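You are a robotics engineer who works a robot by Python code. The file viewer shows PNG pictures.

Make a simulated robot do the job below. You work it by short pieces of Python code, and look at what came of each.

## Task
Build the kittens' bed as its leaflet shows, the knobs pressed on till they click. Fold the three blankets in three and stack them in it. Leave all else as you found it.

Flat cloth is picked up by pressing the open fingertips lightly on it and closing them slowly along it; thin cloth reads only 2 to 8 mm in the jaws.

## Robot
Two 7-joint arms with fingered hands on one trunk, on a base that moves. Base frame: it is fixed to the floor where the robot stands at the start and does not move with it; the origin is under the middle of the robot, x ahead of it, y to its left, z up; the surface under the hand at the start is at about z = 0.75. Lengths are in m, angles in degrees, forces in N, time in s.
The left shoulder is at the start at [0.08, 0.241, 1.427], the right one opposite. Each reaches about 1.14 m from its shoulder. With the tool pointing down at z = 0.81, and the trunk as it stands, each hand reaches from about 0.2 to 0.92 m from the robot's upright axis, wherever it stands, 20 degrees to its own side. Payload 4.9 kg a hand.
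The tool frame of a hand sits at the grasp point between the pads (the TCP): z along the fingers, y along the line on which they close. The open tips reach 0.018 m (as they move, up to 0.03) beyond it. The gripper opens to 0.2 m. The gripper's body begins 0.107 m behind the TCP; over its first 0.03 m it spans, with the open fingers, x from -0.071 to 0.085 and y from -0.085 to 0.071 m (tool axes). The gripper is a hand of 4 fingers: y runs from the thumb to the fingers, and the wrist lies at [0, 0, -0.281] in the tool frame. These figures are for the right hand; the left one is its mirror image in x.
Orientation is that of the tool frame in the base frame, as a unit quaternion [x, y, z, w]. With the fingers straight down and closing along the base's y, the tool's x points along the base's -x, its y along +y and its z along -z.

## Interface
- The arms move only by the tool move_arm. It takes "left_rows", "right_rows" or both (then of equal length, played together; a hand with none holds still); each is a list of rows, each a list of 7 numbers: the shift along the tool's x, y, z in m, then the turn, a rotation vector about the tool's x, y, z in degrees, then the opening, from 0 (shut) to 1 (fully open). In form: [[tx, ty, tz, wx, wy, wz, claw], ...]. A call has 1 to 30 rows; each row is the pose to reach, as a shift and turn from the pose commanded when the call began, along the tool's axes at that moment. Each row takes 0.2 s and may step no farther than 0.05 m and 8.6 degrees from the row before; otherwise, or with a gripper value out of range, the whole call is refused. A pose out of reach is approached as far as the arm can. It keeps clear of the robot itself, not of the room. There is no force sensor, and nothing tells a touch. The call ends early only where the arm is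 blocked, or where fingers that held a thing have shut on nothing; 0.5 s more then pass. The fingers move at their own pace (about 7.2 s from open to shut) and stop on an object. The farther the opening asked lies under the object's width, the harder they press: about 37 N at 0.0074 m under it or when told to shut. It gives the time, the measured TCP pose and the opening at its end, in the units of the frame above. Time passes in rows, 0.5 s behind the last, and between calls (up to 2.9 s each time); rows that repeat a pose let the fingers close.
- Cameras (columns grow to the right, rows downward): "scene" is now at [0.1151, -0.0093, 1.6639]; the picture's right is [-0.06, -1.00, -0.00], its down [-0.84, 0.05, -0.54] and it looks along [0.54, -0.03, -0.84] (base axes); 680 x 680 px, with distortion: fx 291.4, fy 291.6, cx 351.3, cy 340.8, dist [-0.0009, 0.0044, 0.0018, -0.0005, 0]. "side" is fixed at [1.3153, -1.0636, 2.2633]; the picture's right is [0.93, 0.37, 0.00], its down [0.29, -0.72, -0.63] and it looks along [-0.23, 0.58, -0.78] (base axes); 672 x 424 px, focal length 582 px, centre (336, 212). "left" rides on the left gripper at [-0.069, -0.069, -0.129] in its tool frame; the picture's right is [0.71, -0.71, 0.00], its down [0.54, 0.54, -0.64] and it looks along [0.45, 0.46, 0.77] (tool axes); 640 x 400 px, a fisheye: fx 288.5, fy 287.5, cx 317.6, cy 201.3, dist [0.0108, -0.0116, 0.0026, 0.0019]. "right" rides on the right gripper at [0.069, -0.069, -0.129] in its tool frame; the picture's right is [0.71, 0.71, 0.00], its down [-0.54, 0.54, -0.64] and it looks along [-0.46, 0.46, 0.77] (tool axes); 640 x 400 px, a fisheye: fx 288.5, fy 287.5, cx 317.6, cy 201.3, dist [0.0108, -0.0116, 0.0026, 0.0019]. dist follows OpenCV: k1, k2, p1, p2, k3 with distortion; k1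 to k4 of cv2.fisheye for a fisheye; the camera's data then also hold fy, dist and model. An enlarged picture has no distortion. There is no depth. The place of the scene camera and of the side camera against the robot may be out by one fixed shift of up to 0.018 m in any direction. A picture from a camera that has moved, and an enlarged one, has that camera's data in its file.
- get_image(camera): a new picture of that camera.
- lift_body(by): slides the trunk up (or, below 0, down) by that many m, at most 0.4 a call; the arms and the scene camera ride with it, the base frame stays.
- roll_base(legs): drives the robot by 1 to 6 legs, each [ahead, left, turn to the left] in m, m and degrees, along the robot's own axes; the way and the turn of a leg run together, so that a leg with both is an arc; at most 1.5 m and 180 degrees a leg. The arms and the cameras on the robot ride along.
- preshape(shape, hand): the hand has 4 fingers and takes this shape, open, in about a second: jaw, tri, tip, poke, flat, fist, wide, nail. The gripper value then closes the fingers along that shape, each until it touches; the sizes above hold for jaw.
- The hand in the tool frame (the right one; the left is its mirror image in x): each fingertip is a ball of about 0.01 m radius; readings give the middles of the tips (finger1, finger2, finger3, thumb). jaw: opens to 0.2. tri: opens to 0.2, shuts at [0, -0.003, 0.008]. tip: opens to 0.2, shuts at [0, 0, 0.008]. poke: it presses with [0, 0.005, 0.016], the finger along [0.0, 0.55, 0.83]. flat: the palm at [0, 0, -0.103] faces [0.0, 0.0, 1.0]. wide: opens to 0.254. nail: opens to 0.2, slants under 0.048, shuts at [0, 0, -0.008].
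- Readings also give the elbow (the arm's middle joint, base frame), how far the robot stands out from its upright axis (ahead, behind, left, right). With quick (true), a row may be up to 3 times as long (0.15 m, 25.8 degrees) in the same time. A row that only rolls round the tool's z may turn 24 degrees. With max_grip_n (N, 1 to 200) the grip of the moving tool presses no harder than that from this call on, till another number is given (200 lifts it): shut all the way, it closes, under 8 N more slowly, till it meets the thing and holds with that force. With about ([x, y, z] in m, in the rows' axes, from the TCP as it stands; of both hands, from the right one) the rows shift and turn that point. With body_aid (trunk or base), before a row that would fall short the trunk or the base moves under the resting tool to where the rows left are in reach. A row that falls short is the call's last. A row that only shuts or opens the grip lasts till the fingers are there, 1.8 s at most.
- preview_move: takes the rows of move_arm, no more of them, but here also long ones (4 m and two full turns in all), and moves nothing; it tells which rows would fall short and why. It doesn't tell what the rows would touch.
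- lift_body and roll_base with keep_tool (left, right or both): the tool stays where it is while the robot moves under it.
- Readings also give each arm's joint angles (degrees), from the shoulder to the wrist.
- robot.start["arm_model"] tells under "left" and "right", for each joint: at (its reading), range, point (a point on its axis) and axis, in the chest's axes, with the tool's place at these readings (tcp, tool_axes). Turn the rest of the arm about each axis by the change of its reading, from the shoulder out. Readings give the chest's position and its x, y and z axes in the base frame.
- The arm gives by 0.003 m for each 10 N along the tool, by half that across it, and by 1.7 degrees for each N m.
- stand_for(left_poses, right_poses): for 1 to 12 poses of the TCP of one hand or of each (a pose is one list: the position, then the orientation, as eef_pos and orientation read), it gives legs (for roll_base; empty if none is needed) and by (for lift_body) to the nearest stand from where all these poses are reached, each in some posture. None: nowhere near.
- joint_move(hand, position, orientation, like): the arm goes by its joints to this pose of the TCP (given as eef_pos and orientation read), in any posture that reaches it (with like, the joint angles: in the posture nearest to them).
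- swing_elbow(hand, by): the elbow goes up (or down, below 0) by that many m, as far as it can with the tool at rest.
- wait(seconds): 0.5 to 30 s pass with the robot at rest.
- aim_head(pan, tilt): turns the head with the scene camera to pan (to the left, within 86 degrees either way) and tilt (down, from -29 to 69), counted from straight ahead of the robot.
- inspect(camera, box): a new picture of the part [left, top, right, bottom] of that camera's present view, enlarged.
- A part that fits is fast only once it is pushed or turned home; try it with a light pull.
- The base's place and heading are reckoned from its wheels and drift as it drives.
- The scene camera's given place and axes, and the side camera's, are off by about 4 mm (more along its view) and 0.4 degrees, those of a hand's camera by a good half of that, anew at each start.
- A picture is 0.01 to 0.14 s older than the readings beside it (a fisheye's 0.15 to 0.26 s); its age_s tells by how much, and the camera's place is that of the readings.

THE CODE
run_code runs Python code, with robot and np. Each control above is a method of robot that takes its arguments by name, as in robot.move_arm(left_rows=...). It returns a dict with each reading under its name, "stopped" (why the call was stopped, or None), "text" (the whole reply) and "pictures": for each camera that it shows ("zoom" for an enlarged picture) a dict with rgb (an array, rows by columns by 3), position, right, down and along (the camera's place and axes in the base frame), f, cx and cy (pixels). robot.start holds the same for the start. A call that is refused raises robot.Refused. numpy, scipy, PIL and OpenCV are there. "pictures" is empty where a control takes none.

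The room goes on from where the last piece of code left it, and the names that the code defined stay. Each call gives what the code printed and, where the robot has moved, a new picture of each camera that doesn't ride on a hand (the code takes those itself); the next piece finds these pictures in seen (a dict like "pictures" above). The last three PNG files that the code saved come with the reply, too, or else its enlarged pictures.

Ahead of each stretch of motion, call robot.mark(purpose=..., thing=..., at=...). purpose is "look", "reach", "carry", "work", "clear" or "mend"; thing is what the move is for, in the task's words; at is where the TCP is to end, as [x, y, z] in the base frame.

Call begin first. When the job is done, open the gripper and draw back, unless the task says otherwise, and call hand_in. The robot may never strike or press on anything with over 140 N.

Request:
begin()

```text
The code runs in /workdir/runs/start0.
t: 0.0
left_eef_pos: [0.376, 0.1542, 1.0285]
left_orientation: [0.0, 1.0, 0.0, -0.001]
left_gripper_width: 0.1999
left_shape: jaw
left_fingertips: [[-0.1105, 0.0001, 0.0091], [0.0, 0.1097, 0.0075], [0.1098, 0.0003, 0.0075], [0.0004, -0.11, 0.0085]]
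left_joint angles: [86.9, -53.2, -79.8, 147.0, -60.4, -115.2, 39.6]
left_elbow: [0.101, -0.114, 1.153]
right_eef_pos: [0.6669, -0.4437, 1.0185]
right_orientation: [0.0, 1.0, 0.0, -0.001]
right_gripper_width: 0.1999
right_shape: jaw
right_fingertips: [[0.1094, 0.0002, 0.0074], [-0.0001, 0.1094, 0.0073], [-0.109, -0.0005, 0.0075], [0.0006, -0.1108, 0.0084]]
right_joint angles: [66.3, 67.7, -84.6, 97.7, 68.3, -97.9, -61.2]
right_elbow: [0.284, -0.605, 1.261]
trunk travel left (down, up): [-0.445, 0.395]
robot x, y, heading: [-0.0015, -0.0029, -0.1]
stands out: [0.79, 0.3, 0.33, 0.7]
chest position: [0.0045, -0.0039, 1.4266]
chest axes: [[1.0, -0.0001, -0.0032], [0.0001, 1.0, 0.0027], [0.0032, -0.0027, 1.0]]
head pan, tilt: [-3.4, 57.4]
at 0 s; pictures: scene, side
```

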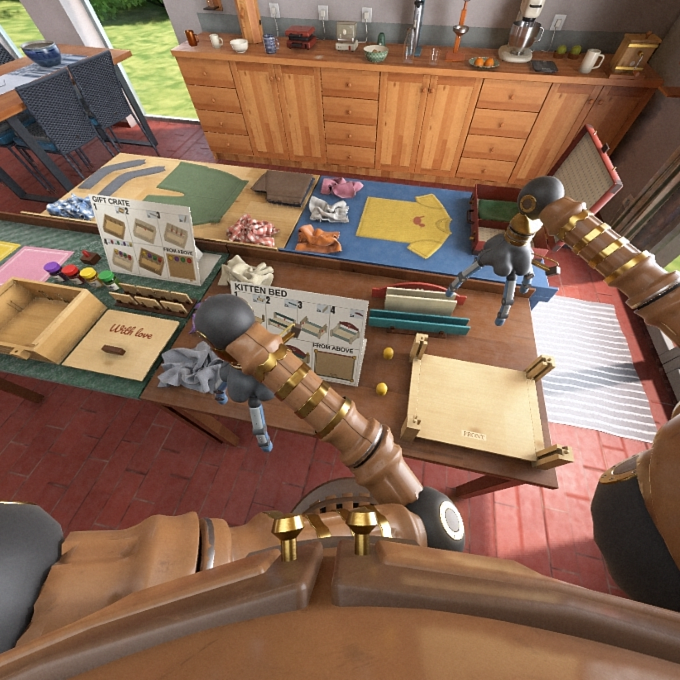

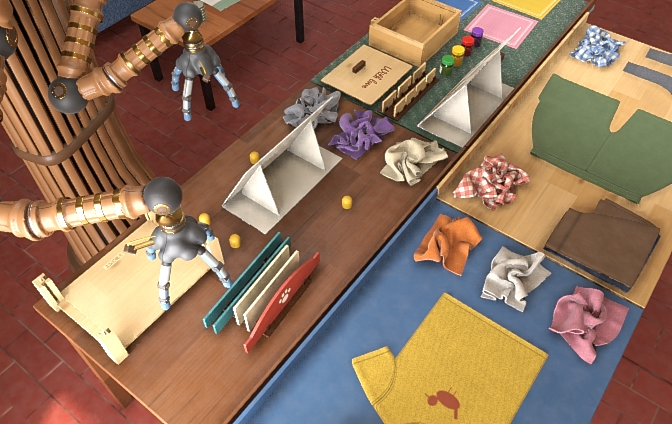

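```python
from PIL import Image
print(robot.start.keys())
for k,v in robot.start['pictures'].items():
    print(k,{a:(b if a!='rgb' else b.shape) for a,b in v.items()})
r=robot.inspect(camera='scene',box=[220,270,380,400]); Image.fromarray(r['pictures']['zoom']['rgb']).save('a.png')
print(r['text'])
r=robot.inspect(camera='scene',box=[360,270,590,500]); Image.fromarray(r['pictures']['zoom']['rgb']).save('b.png')
r=robot.inspect(camera='side',box=[20,180,340,400]); Image.fromarray(r['pictures']['zoom']['rgb']).save('c.png')
print(robot.start['arm_model'])
```

```text
dict_keys(['stopped', 'text', 't', 'left_eef_pos', 'left_orientation', 'left_gripper_width', 'left_shape', 'left_fingertips', 'left_joint angles', 'left_elbow', 'right_eef_pos', 'right_orientation', 'right_gripper_width', 'right_shape', 'right_fingertips', 'right_joint angles', 'right_elbow', 'trunk travel left (down, up)', 'robot x, y, heading', 'stands out', 'chest position', 'chest axes', 'head pan, tilt', 'pictures', 'arm_model'])
scene {'position': array([ 0.1151, -0.0093,  1.6639]), 'right': array([-0.0594, -0.9982, -0.0025]), 'down': array([-0.8422,  0.0515, -0.5367]), 'along': array([ 0.5359, -0.0297, -0.8438]), 'f': 291.4, 'cx': 351.3, 'cy': 340.8, 'fy': 291.6, 'dist': array([-0.0009,  0.0044,  0.0018, -0.0005,  0.    ]), 'model': 'radial', 'age_s': 0.025, 'rgb': (680, 680, 3)}
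right {'position': array([ 0.5972, -0.5125,  1.1489]), 'right': array([-7.081e-01,  7.061e-01, -3.000e-04]), 'down': array([0.5404, 0.5423, 0.6433]), 'along': array([ 0.4543,  0.4554, -0.7656]), 'f': 288.5, 'cx': 317.6, 'cy': 201.3, 'fy': 287.5, 'dist': array([ 0.0108, -0.0116,  0.0026,  0.0019]), 'model': 'fisheye', 'age_s': 0.177, 'rgb': (400, 640, 3)}
left {'position': array([0.4467, 0.0845, 1.1581]), 'right': array([-7.065e-01, -7.077e-01,  1.000e-04]), 'down': array([-0.5419,  0.5413,  0.643 ]), 'along': array([-0.455 ,  0.4542, -0.7659]), 'f': 288.5, 'cx': 317.6, 'cy': 201.3, 'fy': 287.5, 'dist': array([ 0.0108, -0.0116,  0.0026,  0.0019]), 'model': 'fisheye', 'age_s': 0.161, 'rgb': (400, 640, 3)}
side {'position': array([ 1.3153, -1.0636,  2.2633]), 'right': array([0.9302, 0.367 , 0.    ]), 'down': array([ 0.2857, -0.724 , -0.6278]), 'along': array([-0.2304,  0.584 , -0.7784]), 'f': 582.5, 'cx': 336.0, 'cy': 212.0, 'age_s': 0.024, 'rgb': (424, 672, 3)}
4.25 times; it has an f, cx and cy of its own
{'left': {'at': [86.86, -53.17, -79.84, 146.97, -60.38, -115.22, 39.56], 'range': [[-107.0, 107.0], [-66.0, 124.0], [-147.0, 147.0], [2.0, 147.0], [-164.0, 164.0], [-115.0, 115.0], [-172.0, 172.0]], 'point': [[0.0752, 0.2451, 0.11], [0.0755, 0.2448, -0.0003], [0.0699, 0.1374, -0.0804], [0.0977, -0.1112, -0.2731], [0.207, -0.0351, -0.2352], [0.3682, 0.1612, -0.1158], [0.3685, 0.1609, -0.1858]], 'axis': [[-0.0032, 0.0027, 1.0], [0.9985, -0.0547, 0.0033], [0.0419, 0.8009, 0.5974], [0.1413, -0.5966, 0.79], [-0.5743, -0.6994, -0.4255], [0.7708, -0.637, 0.0067], [-0.0047, 0.0048, 1.0]], 'slides': [False, False, False, False, False, False, False], 'tcp': [0.3695, 0.1599, -0.3965], 'tool_axes': [[-1.0, 0.0003, -0.0047], [0.0003, 1.0, -0.0048], [0.0047, -0.0048, -1.0]]}, 'right':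 {'at': [66.33, 67.71, -84.56, 97.74, 68.28, -97.87, -61.22], 'range': [[-107.0, 107.0], [-66.0, 124.0], [-147.0, 147.0], [2.0, 147.0], [-164.0, 164.0], [-115.0, 115.0], [-172.0, 172.0]], 'point': [[0.0752, -0.2368, 0.1113], [0.0755, -0.2371, 0.001], [0.1255, -0.3509, -0.0494], [0.2805, -0.6013, -0.1633], [0.4155, -0.5709, -0.1598], [0.659, -0.4367, -0.1207], [0.6593, -0.4371, -0.1907]], 'axis': [[0.0032, -0.0027, -1.0], [-0.9158, -0.4015, -0.0018], [0.3727, -0.8485, -0.3757], [0.0619, -0.3813, 0.9224], [0.8672, 0.478, 0.1394], [0.4819, -0.8762, 0.0067], [0.0053, -0.0047, -1.0]], 'slides': [False, False, False, False, False, False, False], 'tcp': [0.6605, -0.4381, -0.4014], 'tool_axes': [[-1.0, -0.0004, -0.0053], [-0.0004, 1.0, -0.0047], [0.0053, -0.0047, -1.0]]}}
at 0 s; pictures: a.png, b.png, c.png
```

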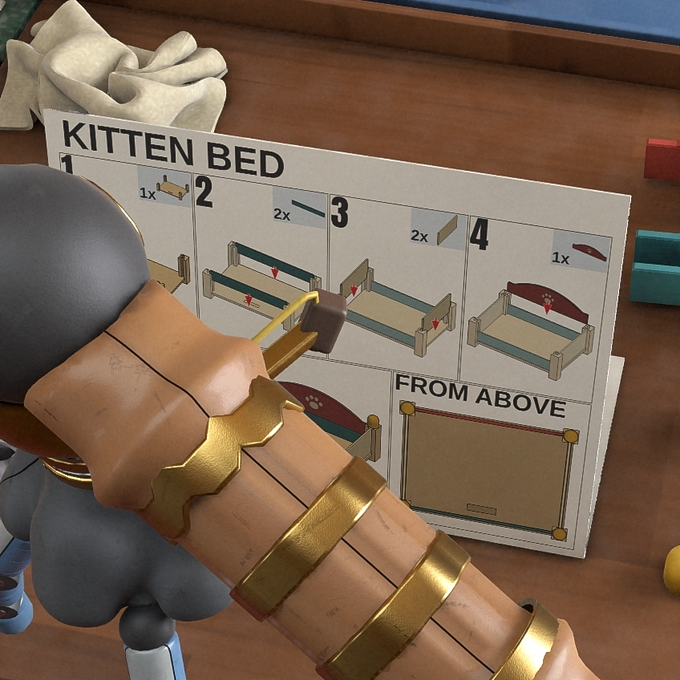

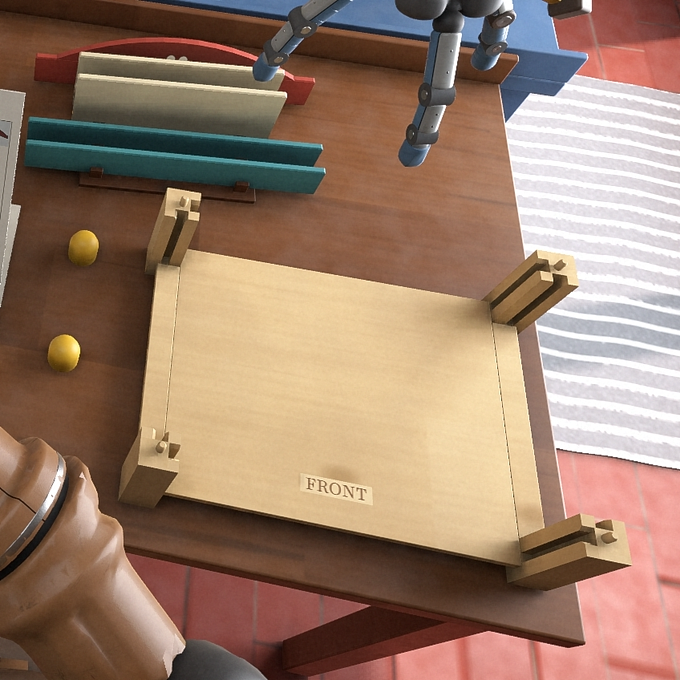

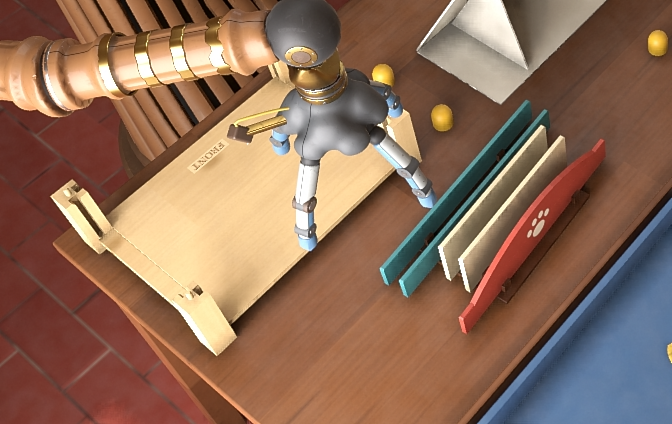

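```python
L=robot.get_image(camera='left')['pictures']['left']; Image.fromarray(L['rgb']).save('a.png')
R=robot.get_image(camera='right')['pictures']['right']; Image.fromarray(R['rgb']).save('b.png')
r=robot.inspect(camera='side',box=[220,60,480,240]); Image.fromarray(r['pictures']['zoom']['rgb']).save('c.png')
```

```text
at 0 s; pictures: a.png, b.png, c.png
```

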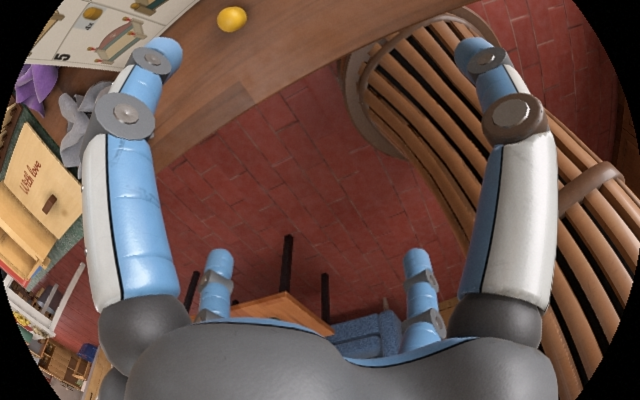

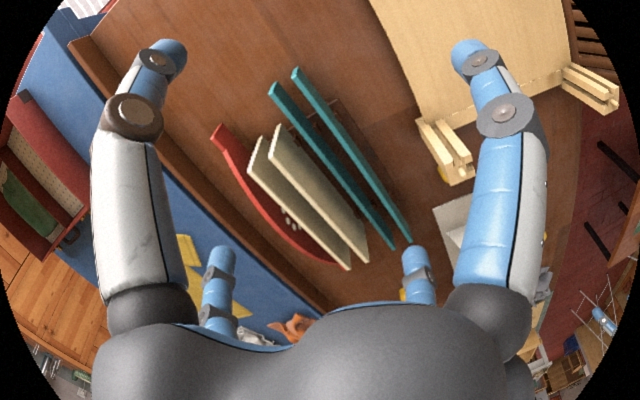

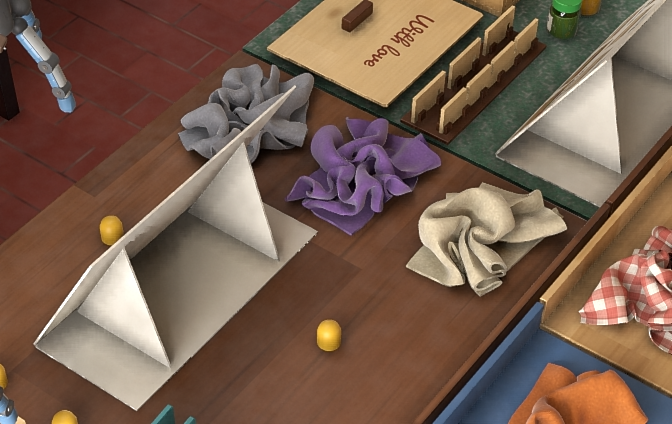

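```python
r=robot.inspect(camera='left',box=[10,0,210,100]); Image.fromarray(r['pictures']['zoom']['rgb']).save('a.png')
r=robot.inspect(camera='scene',box=[262,305,322,365]); Image.fromarray(r['pictures']['zoom']['rgb']).save('b.png')
r=robot.inspect(camera='scene',box=[295,310,375,390]); Image.fromarray(r['pictures']['zoom']['rgb']).save('c.png')
```

```text
at 0 s; pictures: a.png, b.png, c.png
```

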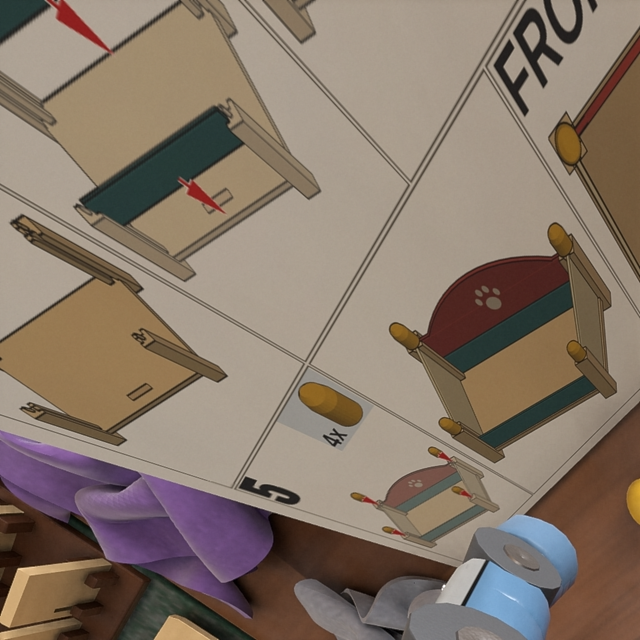

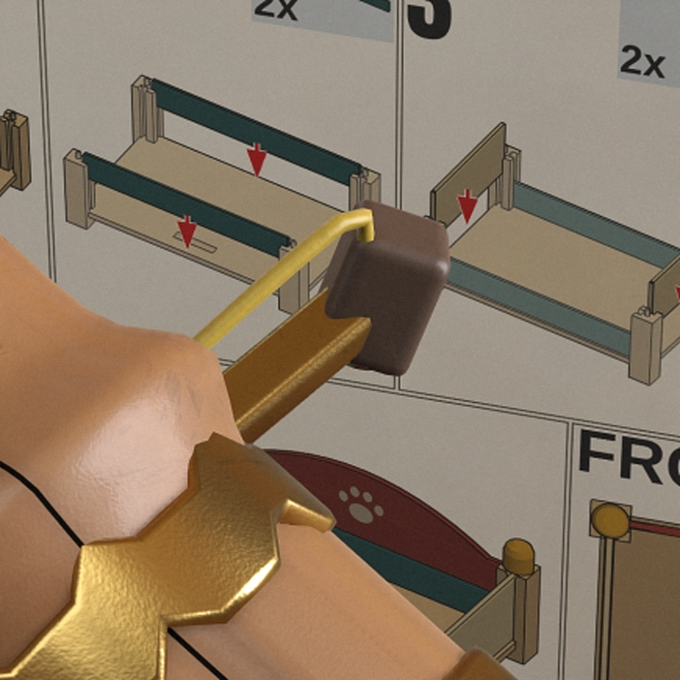

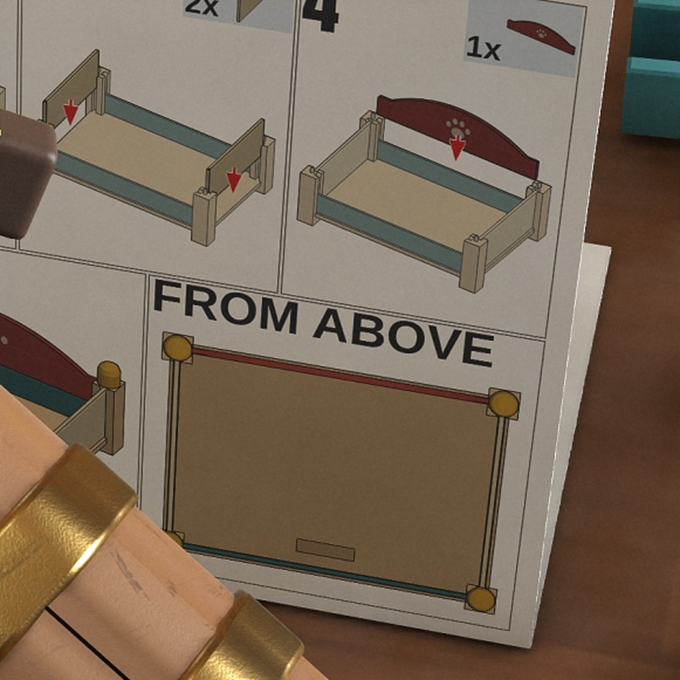

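```python
import cv2
from scipy.spatial.transform import Rotation as Rot
from PIL import ImageDraw
def Rc(c): return np.array([c['right'],c['down'],c['along']],float)
def proj(c,P):
    P=np.atleast_2d(np.array(P,float)); q=(P-np.array(c['position']))@Rc(c).T
    fy=c.get('fy',c['f']); m=c.get('model')
    if m=='fisheye':
        rr=np.hypot(q[:,0],q[:,1]); th=np.arctan2(rr,q[:,2]); k=c['dist']
        td=th*(1+k[0]*th**2+k[1]*th**4+k[2]*th**6+k[3]*th**8); s=td/np.maximum(rr,1e-9)
        x=q[:,0]*s;y=q[:,1]*s
    else:
        x=q[:,0]/q[:,2];y=q[:,1]/q[:,2]
        if m=='radial':
            k1,k2,p1,p2,k3=c['dist']; r2=x*x+y*y; d=1+k1*r2+k2*r2**2+k3*r2**3
            x,y=x*d+2*p1*x*y+p2*(r2+2*x*x), y*d+p1*(r2+2*y*y)+2*p2*x*y
    return np.stack([c['f']*x+c['cx'],fy*y+c['cy']],1)
def ray(c,uv):
    u,v=uv; fy=c.get('fy',c['f']); m=c.get('model')
    K=np.array([[c['f'],0,c['cx']],[0,fy,c['cy']],[0,0,1.]])
    if m=='fisheye':
        x=(u-c['cx'])/c['f'];y=(v-c['cy'])/fy; td=np.hypot(x,y); th=td;k=c['dist']
        for _ in range(20): th=td/(1+k[0]*th**2+k[1]*th**4+k[2]*th**6+k[3]*th**8)
        d=np.array([x/td*np.sin(th),y/td*np.sin(th),np.cos(th)])
    elif m=='radial':
        p=cv2.undistortPoints(np.array([[[u,v]]],float),K,np.array(c['dist'],float))[0,0]; d=np.array([p[0],p[1],1])
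    else: d=np.array([(u-c['cx'])/c['f'],(v-c['cy'])/fy,1])
    d=Rc(c).T@d; return np.array(c['position'],float), d/np.linalg.norm(d)
def onz(c,uv,z):
    o,d=ray(c,uv); return o+d*(z-o[2])/d[2]
def tri(obs):
    A=np.zeros((3,3));b=np.zeros(3);rs=[ray(c,uv) for c,uv in obs]
    for o,d in rs:
        M=np.eye(3)-np.outer(d,d);A+=M;b+=M@o
    p=np.linalg.solve(A,b)
    return p.round(4),[round(float(np.linalg.norm(np.cross(p-o,d))),4) for o,d in rs]
def ortho(c,x0,x1,y0,y1,z,res=0.001,grid=0.05):
    xs=np.arange(x1,x0,-res);ys=np.arange(y1,y0,-res)
    X,Y=np.meshgrid(xs,ys,indexing='ij')
    uv=proj(c,np.stack([X.ravel(),Y.ravel(),np.full(X.size,z)],1)).astype(np.float32)
    im=cv2.remap(c['rgb'],uv[:,0].reshape(X.shape),uv[:,1].reshape(X.shape),cv2.INTER_CUBIC)
    if grid:
        im=im.copy();ov=im.copy()
        for x in np.arange(np.ceil(x0/grid)*grid,x1,grid):
            i=int(round((x1-x)/res));cv2.line(ov,(0,i),(im.shape[1],i),(255,255,255),1)
        for y in np.arange(np.ceil(y0/grid)*grid,y1,grid):
            j=int(round((y1-y)/res));cv2.line(ov,(j,0),(j,im.shape[0]),(255,255,255),1)
        im=cv2.addWeighted(im,0.7,ov,0.3,0)
        for x in np.arange(np.ceil(x0/grid)*grid,x1,grid):
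            i=int(round((x1-x)/res));cv2.putText(im,'%.2f'%x,(2,i-2),0,0.38,(0,255,255),1)
        for y in np.arange(np.ceil(y0/grid)*grid,y1,grid):
            j=int(round((y1-y)/res));cv2.putText(im,'%.2f'%y,(j+2,12),0,0.38,(0,255,255),1)
    return im
def save(im,n): Image.fromarray(im).save(n)
def zoom(cam,box): return robot.inspect(camera=cam,box=[int(round(b)) for b in box])['pictures']['zoom']
S0=robot.start['pictures']['scene'];D0=robot.start['pictures']['side']
z=zoom('scene',[120,170,580,630]); print({a:b for a,b in z.items() if a!='rgb'})
save(ortho(z,0.2,1.0,-0.65,0.7,0.75,0.001),'a.png')
save(ortho(D0,0.2,1.0,-0.65,0.7,0.75,0.001),'b.png')
```

```text
{'position': array([ 0.1151, -0.0093,  1.6639]), 'right': array([-0.0594, -0.9982, -0.0025]), 'down': array([-0.8422,  0.0515, -0.5367]), 'along': array([ 0.5359, -0.0297, -0.8438]), 'f': 431.3, 'cx': 341.3, 'cy': 254.6, 'age_s': 0.025}
at 0 s; pictures: a.png, b.png
```

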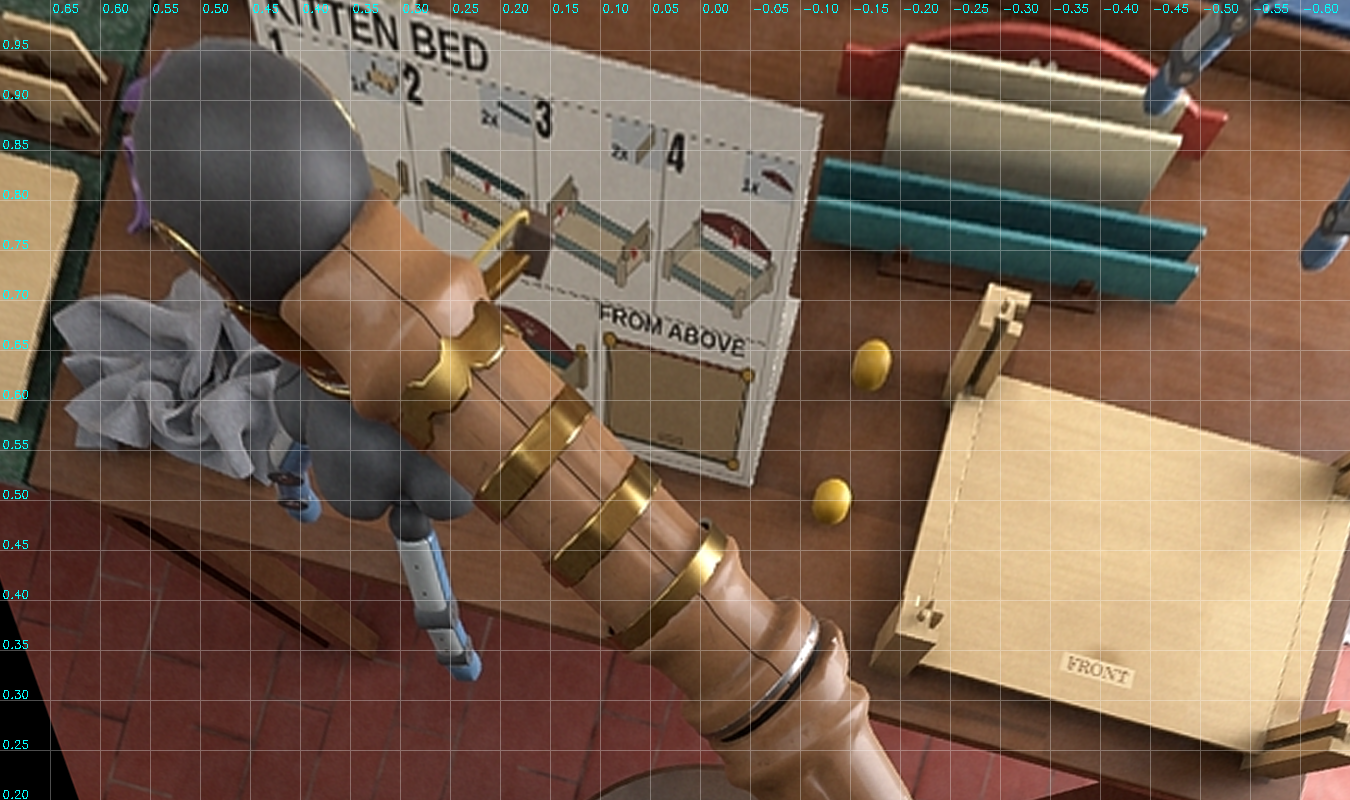

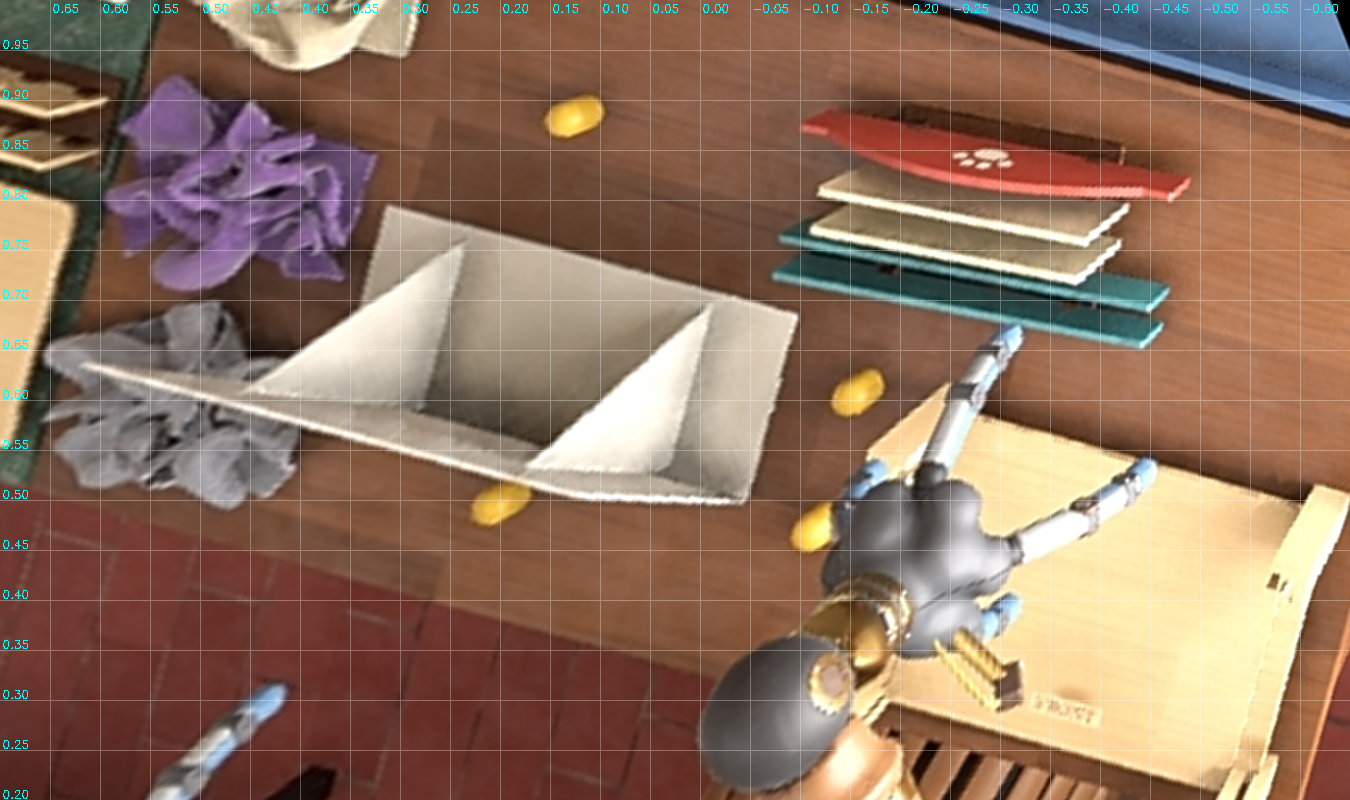

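```python
save(ortho(D0,0.1,1.35,-0.85,0.85,0.75,0.0014),'a.png')
z1=zoom('scene',[520,345,580,405]);save(z1['rgb'],'b.png')
z2=zoom('scene',[525,425,585,485]);save(z2['rgb'],'c.png')
```

```text
at 0 s; pictures: a.png, b.png, c.png
```

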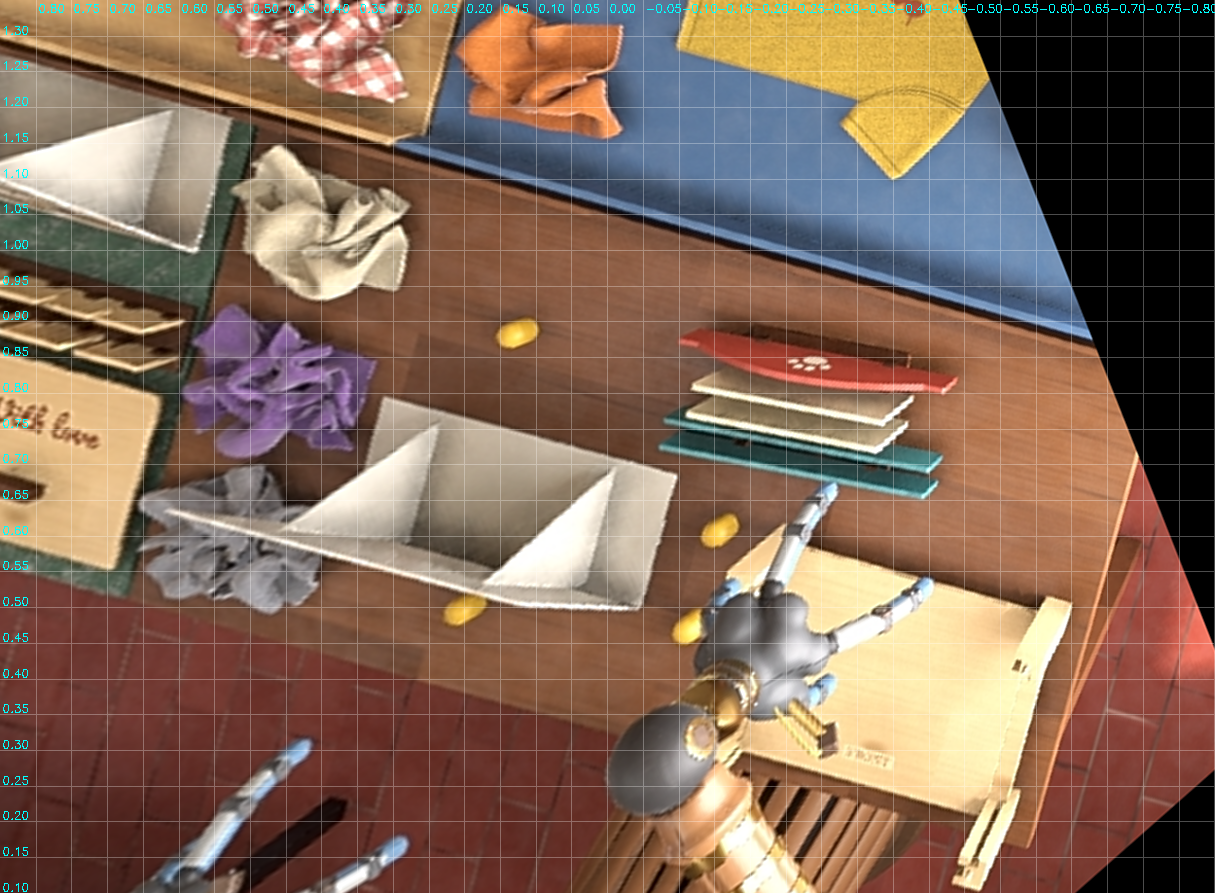

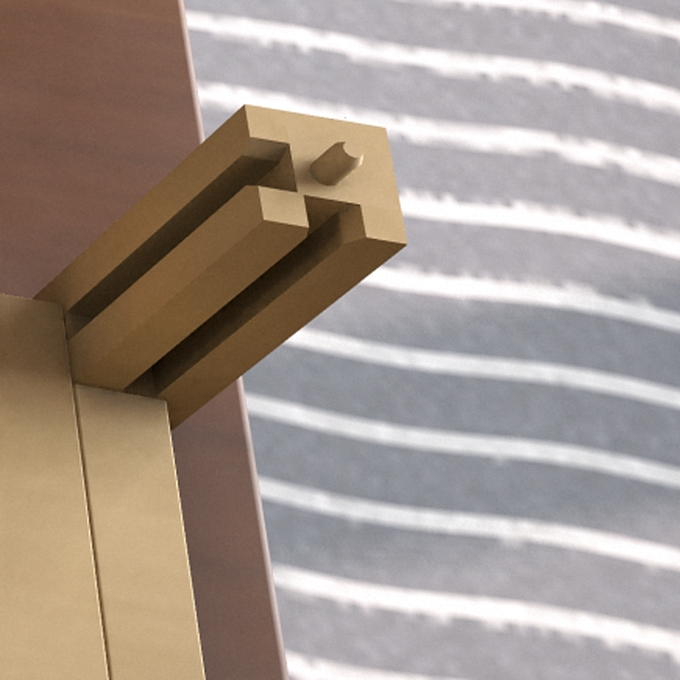

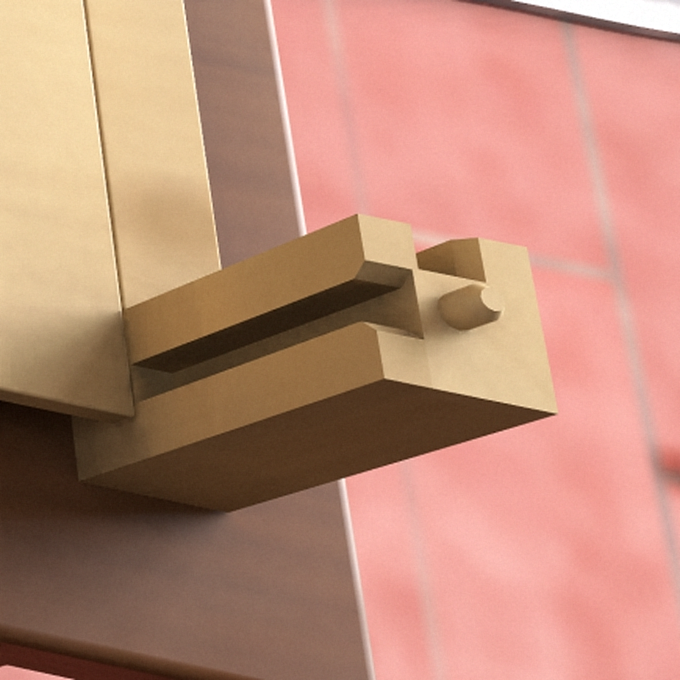

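```python
Zs=zoom('scene',[362,255,477,370]); save(cv2.resize(Zs['rgb'],None,fx=2,fy=2,interpolation=cv2.INTER_CUBIC)[200:1100],'a.png')
Zd=zoom('side',[170,225,370,355]); save(cv2.resize(Zd['rgb'],None,fx=2,fy=2,interpolation=cv2.INTER_CUBIC),'b.png')
Zr=zoom('right',[200,55,430,285]); save(cv2.resize(Zr['rgb'],None,fx=2,fy=2,interpolation=cv2.INTER_CUBIC),'c.png')
for z in (Zs,Zd,Zr): print(z['rgb'].shape,{a:b for a,b in z.items() if a!='rgb'})
```

```text
(680, 680, 3) {'position': array([ 0.1151, -0.0093,  1.6639]), 'right': array([-0.0594, -0.9982, -0.0025]), 'down': array([-0.8422,  0.0515, -0.5367]), 'along': array([ 0.5359, -0.0297, -0.8438]), 'f': 1719.2, 'cx': -63.0, 'cy': 507.6, 'age_s': 0.025}
(424, 672, 3) {'position': array([ 1.3153, -1.0636,  2.2633]), 'right': array([0.9302, 0.367 , 0.    ]), 'down': array([ 0.2857, -0.724 , -0.6278]), 'along': array([-0.2304,  0.584 , -0.7784]), 'f': 1899.7, 'cx': 551.3, 'cy': -42.4, 'age_s': 0.024}
(640, 640, 3) {'position': array([ 0.5972, -0.5125,  1.1489]), 'right': array([-7.081e-01,  7.061e-01, -3.000e-04]), 'down': array([0.5404, 0.5423, 0.6433]), 'along': array([ 0.4543,  0.4554, -0.7656]), 'f': 690.3, 'cx': 328.0, 'cy': 415.2, 'age_s': 0.177}
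at 0 s; pictures: a.png, b.png, c.png
```

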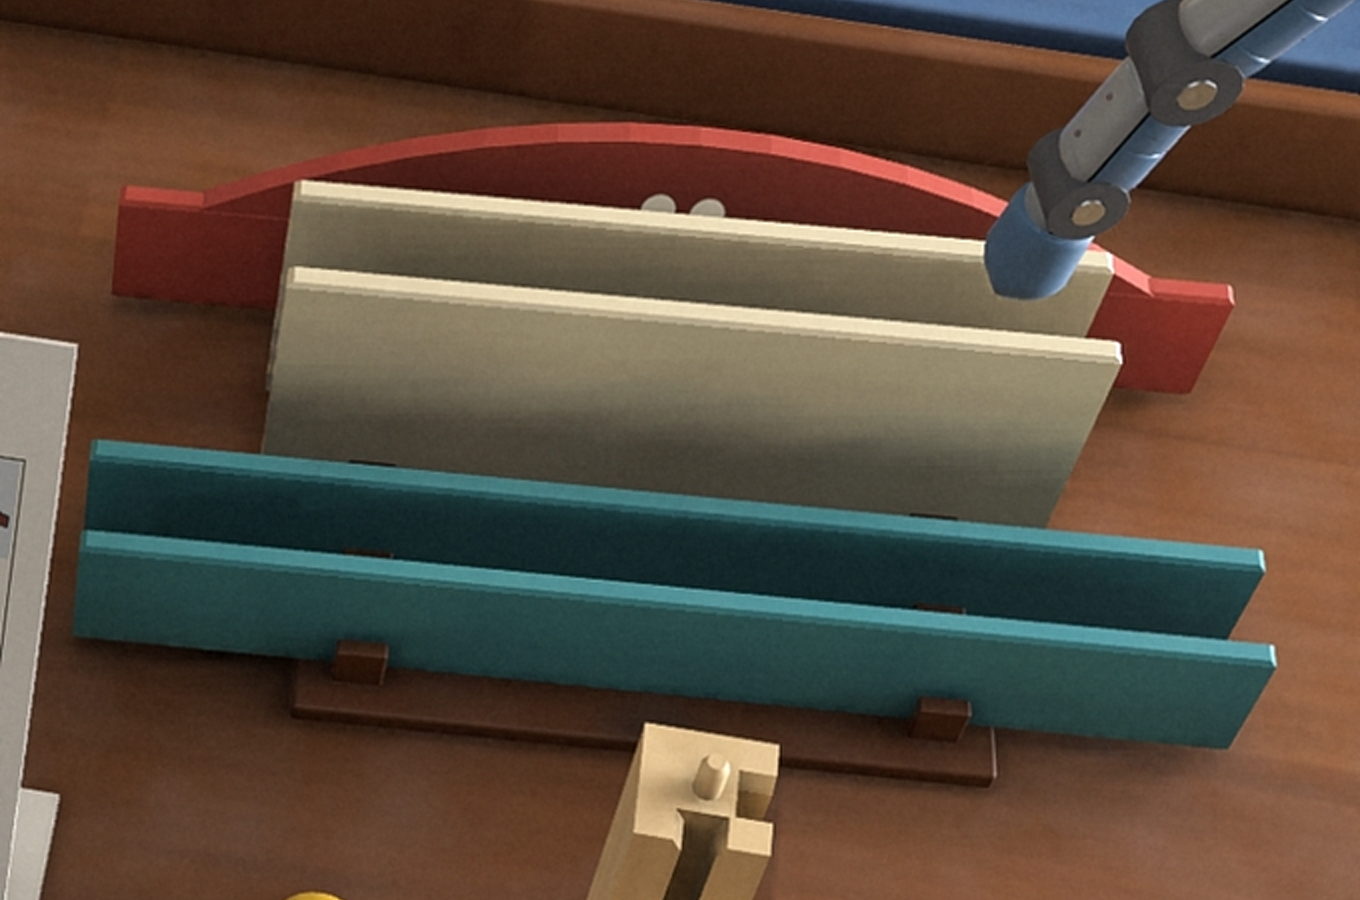

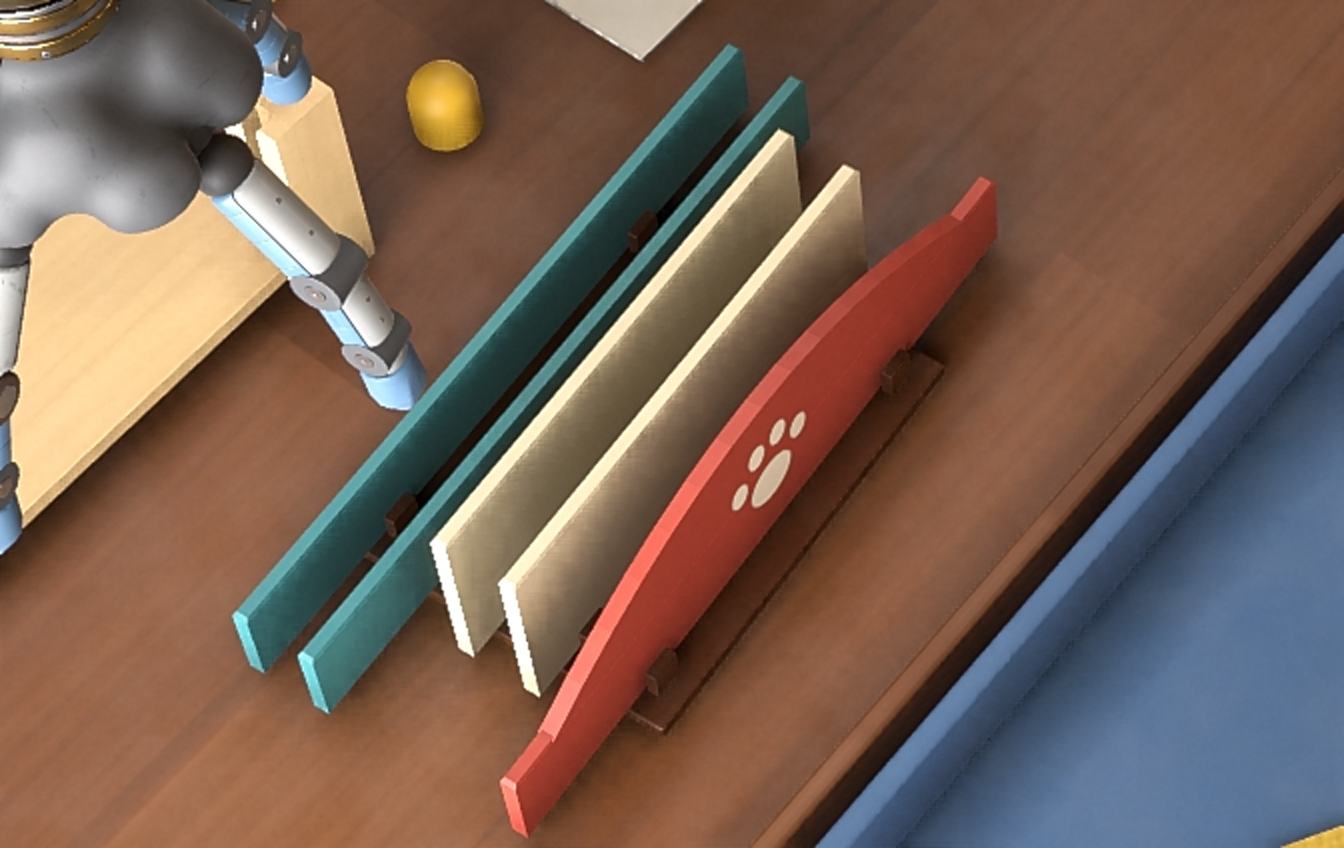

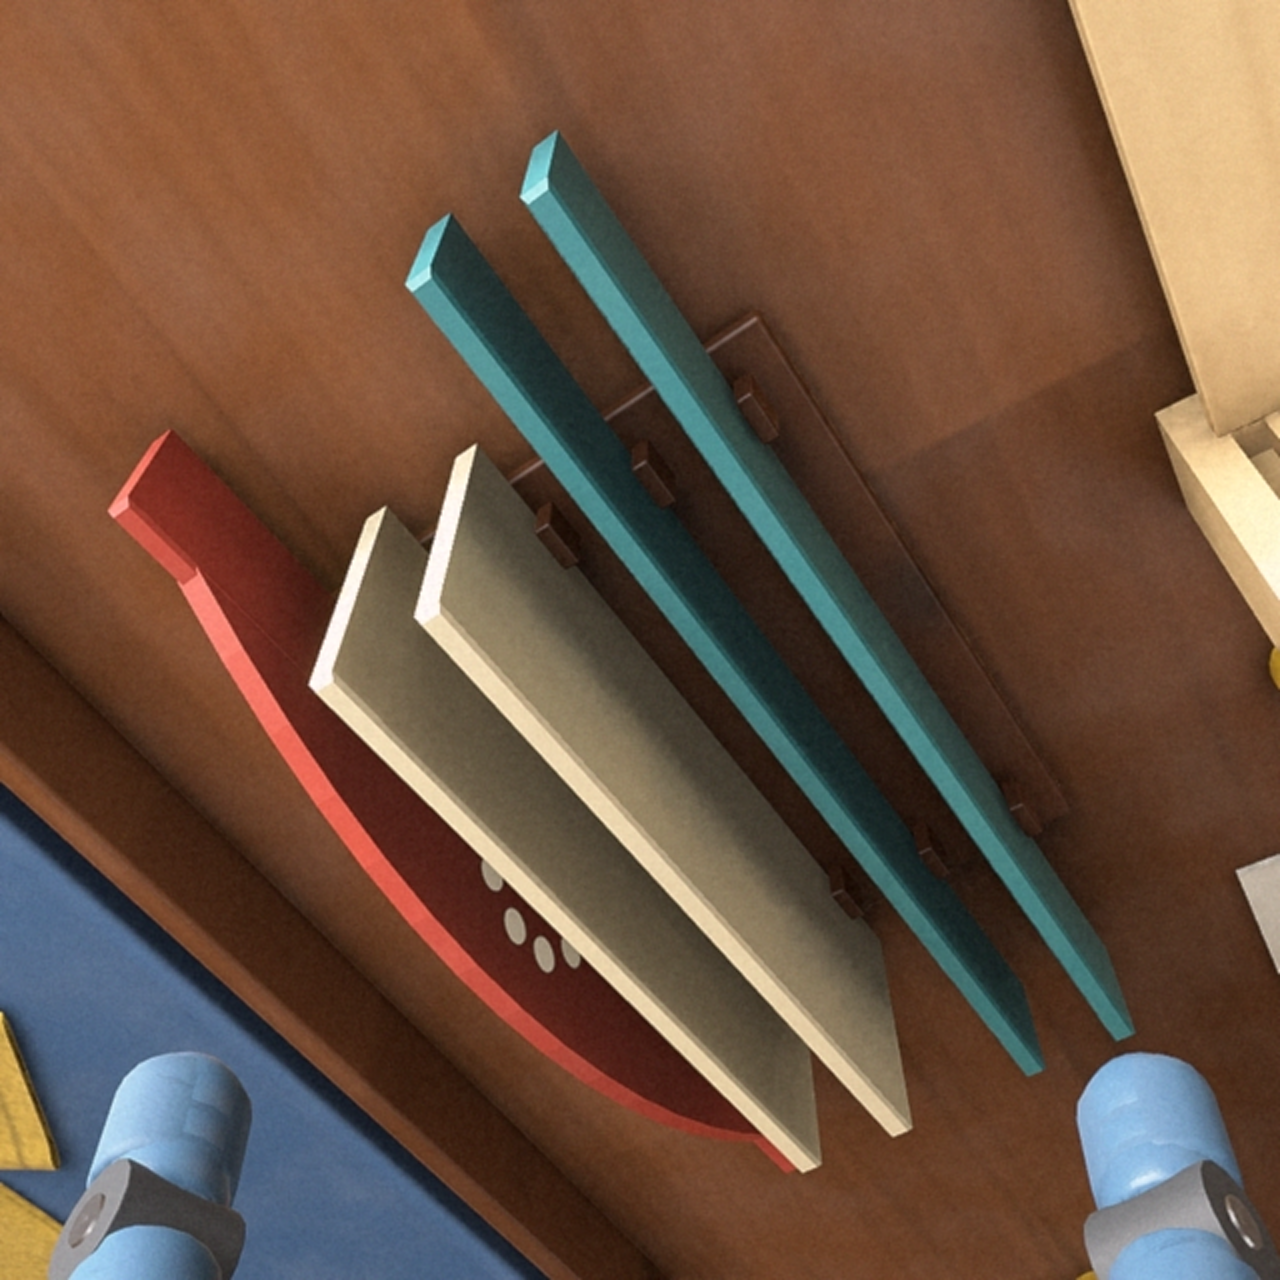

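```python
def up(z,k=2): return cv2.resize(z['rgb'],None,fx=k,fy=k,interpolation=cv2.INTER_CUBIC)
OBS=[]  # (name, camkey, cam dict, uv)
def add(key,c,d,k=2,du=0,dv=0,tool=None):
    cc={a:b for a,b in c.items() if a!='rgb'}
    for n,(u,v) in d.items(): OBS.append((n,key,cc,np.array([(u+du+0.5)/k-0.5,(v+dv+0.5)/k-0.5])))
add('scene',Zs,dict(T1L=(86,538),T1R=(1272,653),T2L=(97,446),T2R=(1261,558),C1L=(292,274),C1R=(1118,350),C2L=(299,188),C2R=(1109,261),RL=(127,193),RR=(1231,292),T1RB=(1227,748),rackFR=(995,778),rackFL=(292,709),leafBR=(59,794)),dv=200)
add('side',Zd,dict(T1L=(734,47),T1R=(241,615),T2L=(796,79),T2R=(306,655),C1L=(786,133),C1R=(439,544),C2L=(849,168),C2R=(508,584),RL=(986,181),RR=(510,780),leafBR=(641,59)))
add('right',Zr,dict(T1R=(535,201),T1L=(1125,1037),T2R=(419,289),T2L=(1035,1073),C1R=(428,618),C1L=(902,1132),C2R=(322,689),C2L=(813,1168),RR=(119,514),T1RB=(557,131),rackFR=(755,314),rackFL=(1068,808),leafBR=(1237,869)))
Zs2=zoom('scene',[392,325,582,515]); save(up(Zs2),'a.png')
Zd2=zoom('side',[25,265,185,370]); save(up(Zd2),'b.png')
Zr2=zoom('right',[400,40,630,200]); save(up(Zr2),'c.png')
```

```text
at 0 s; pictures: a.png, b.png, c.png
```

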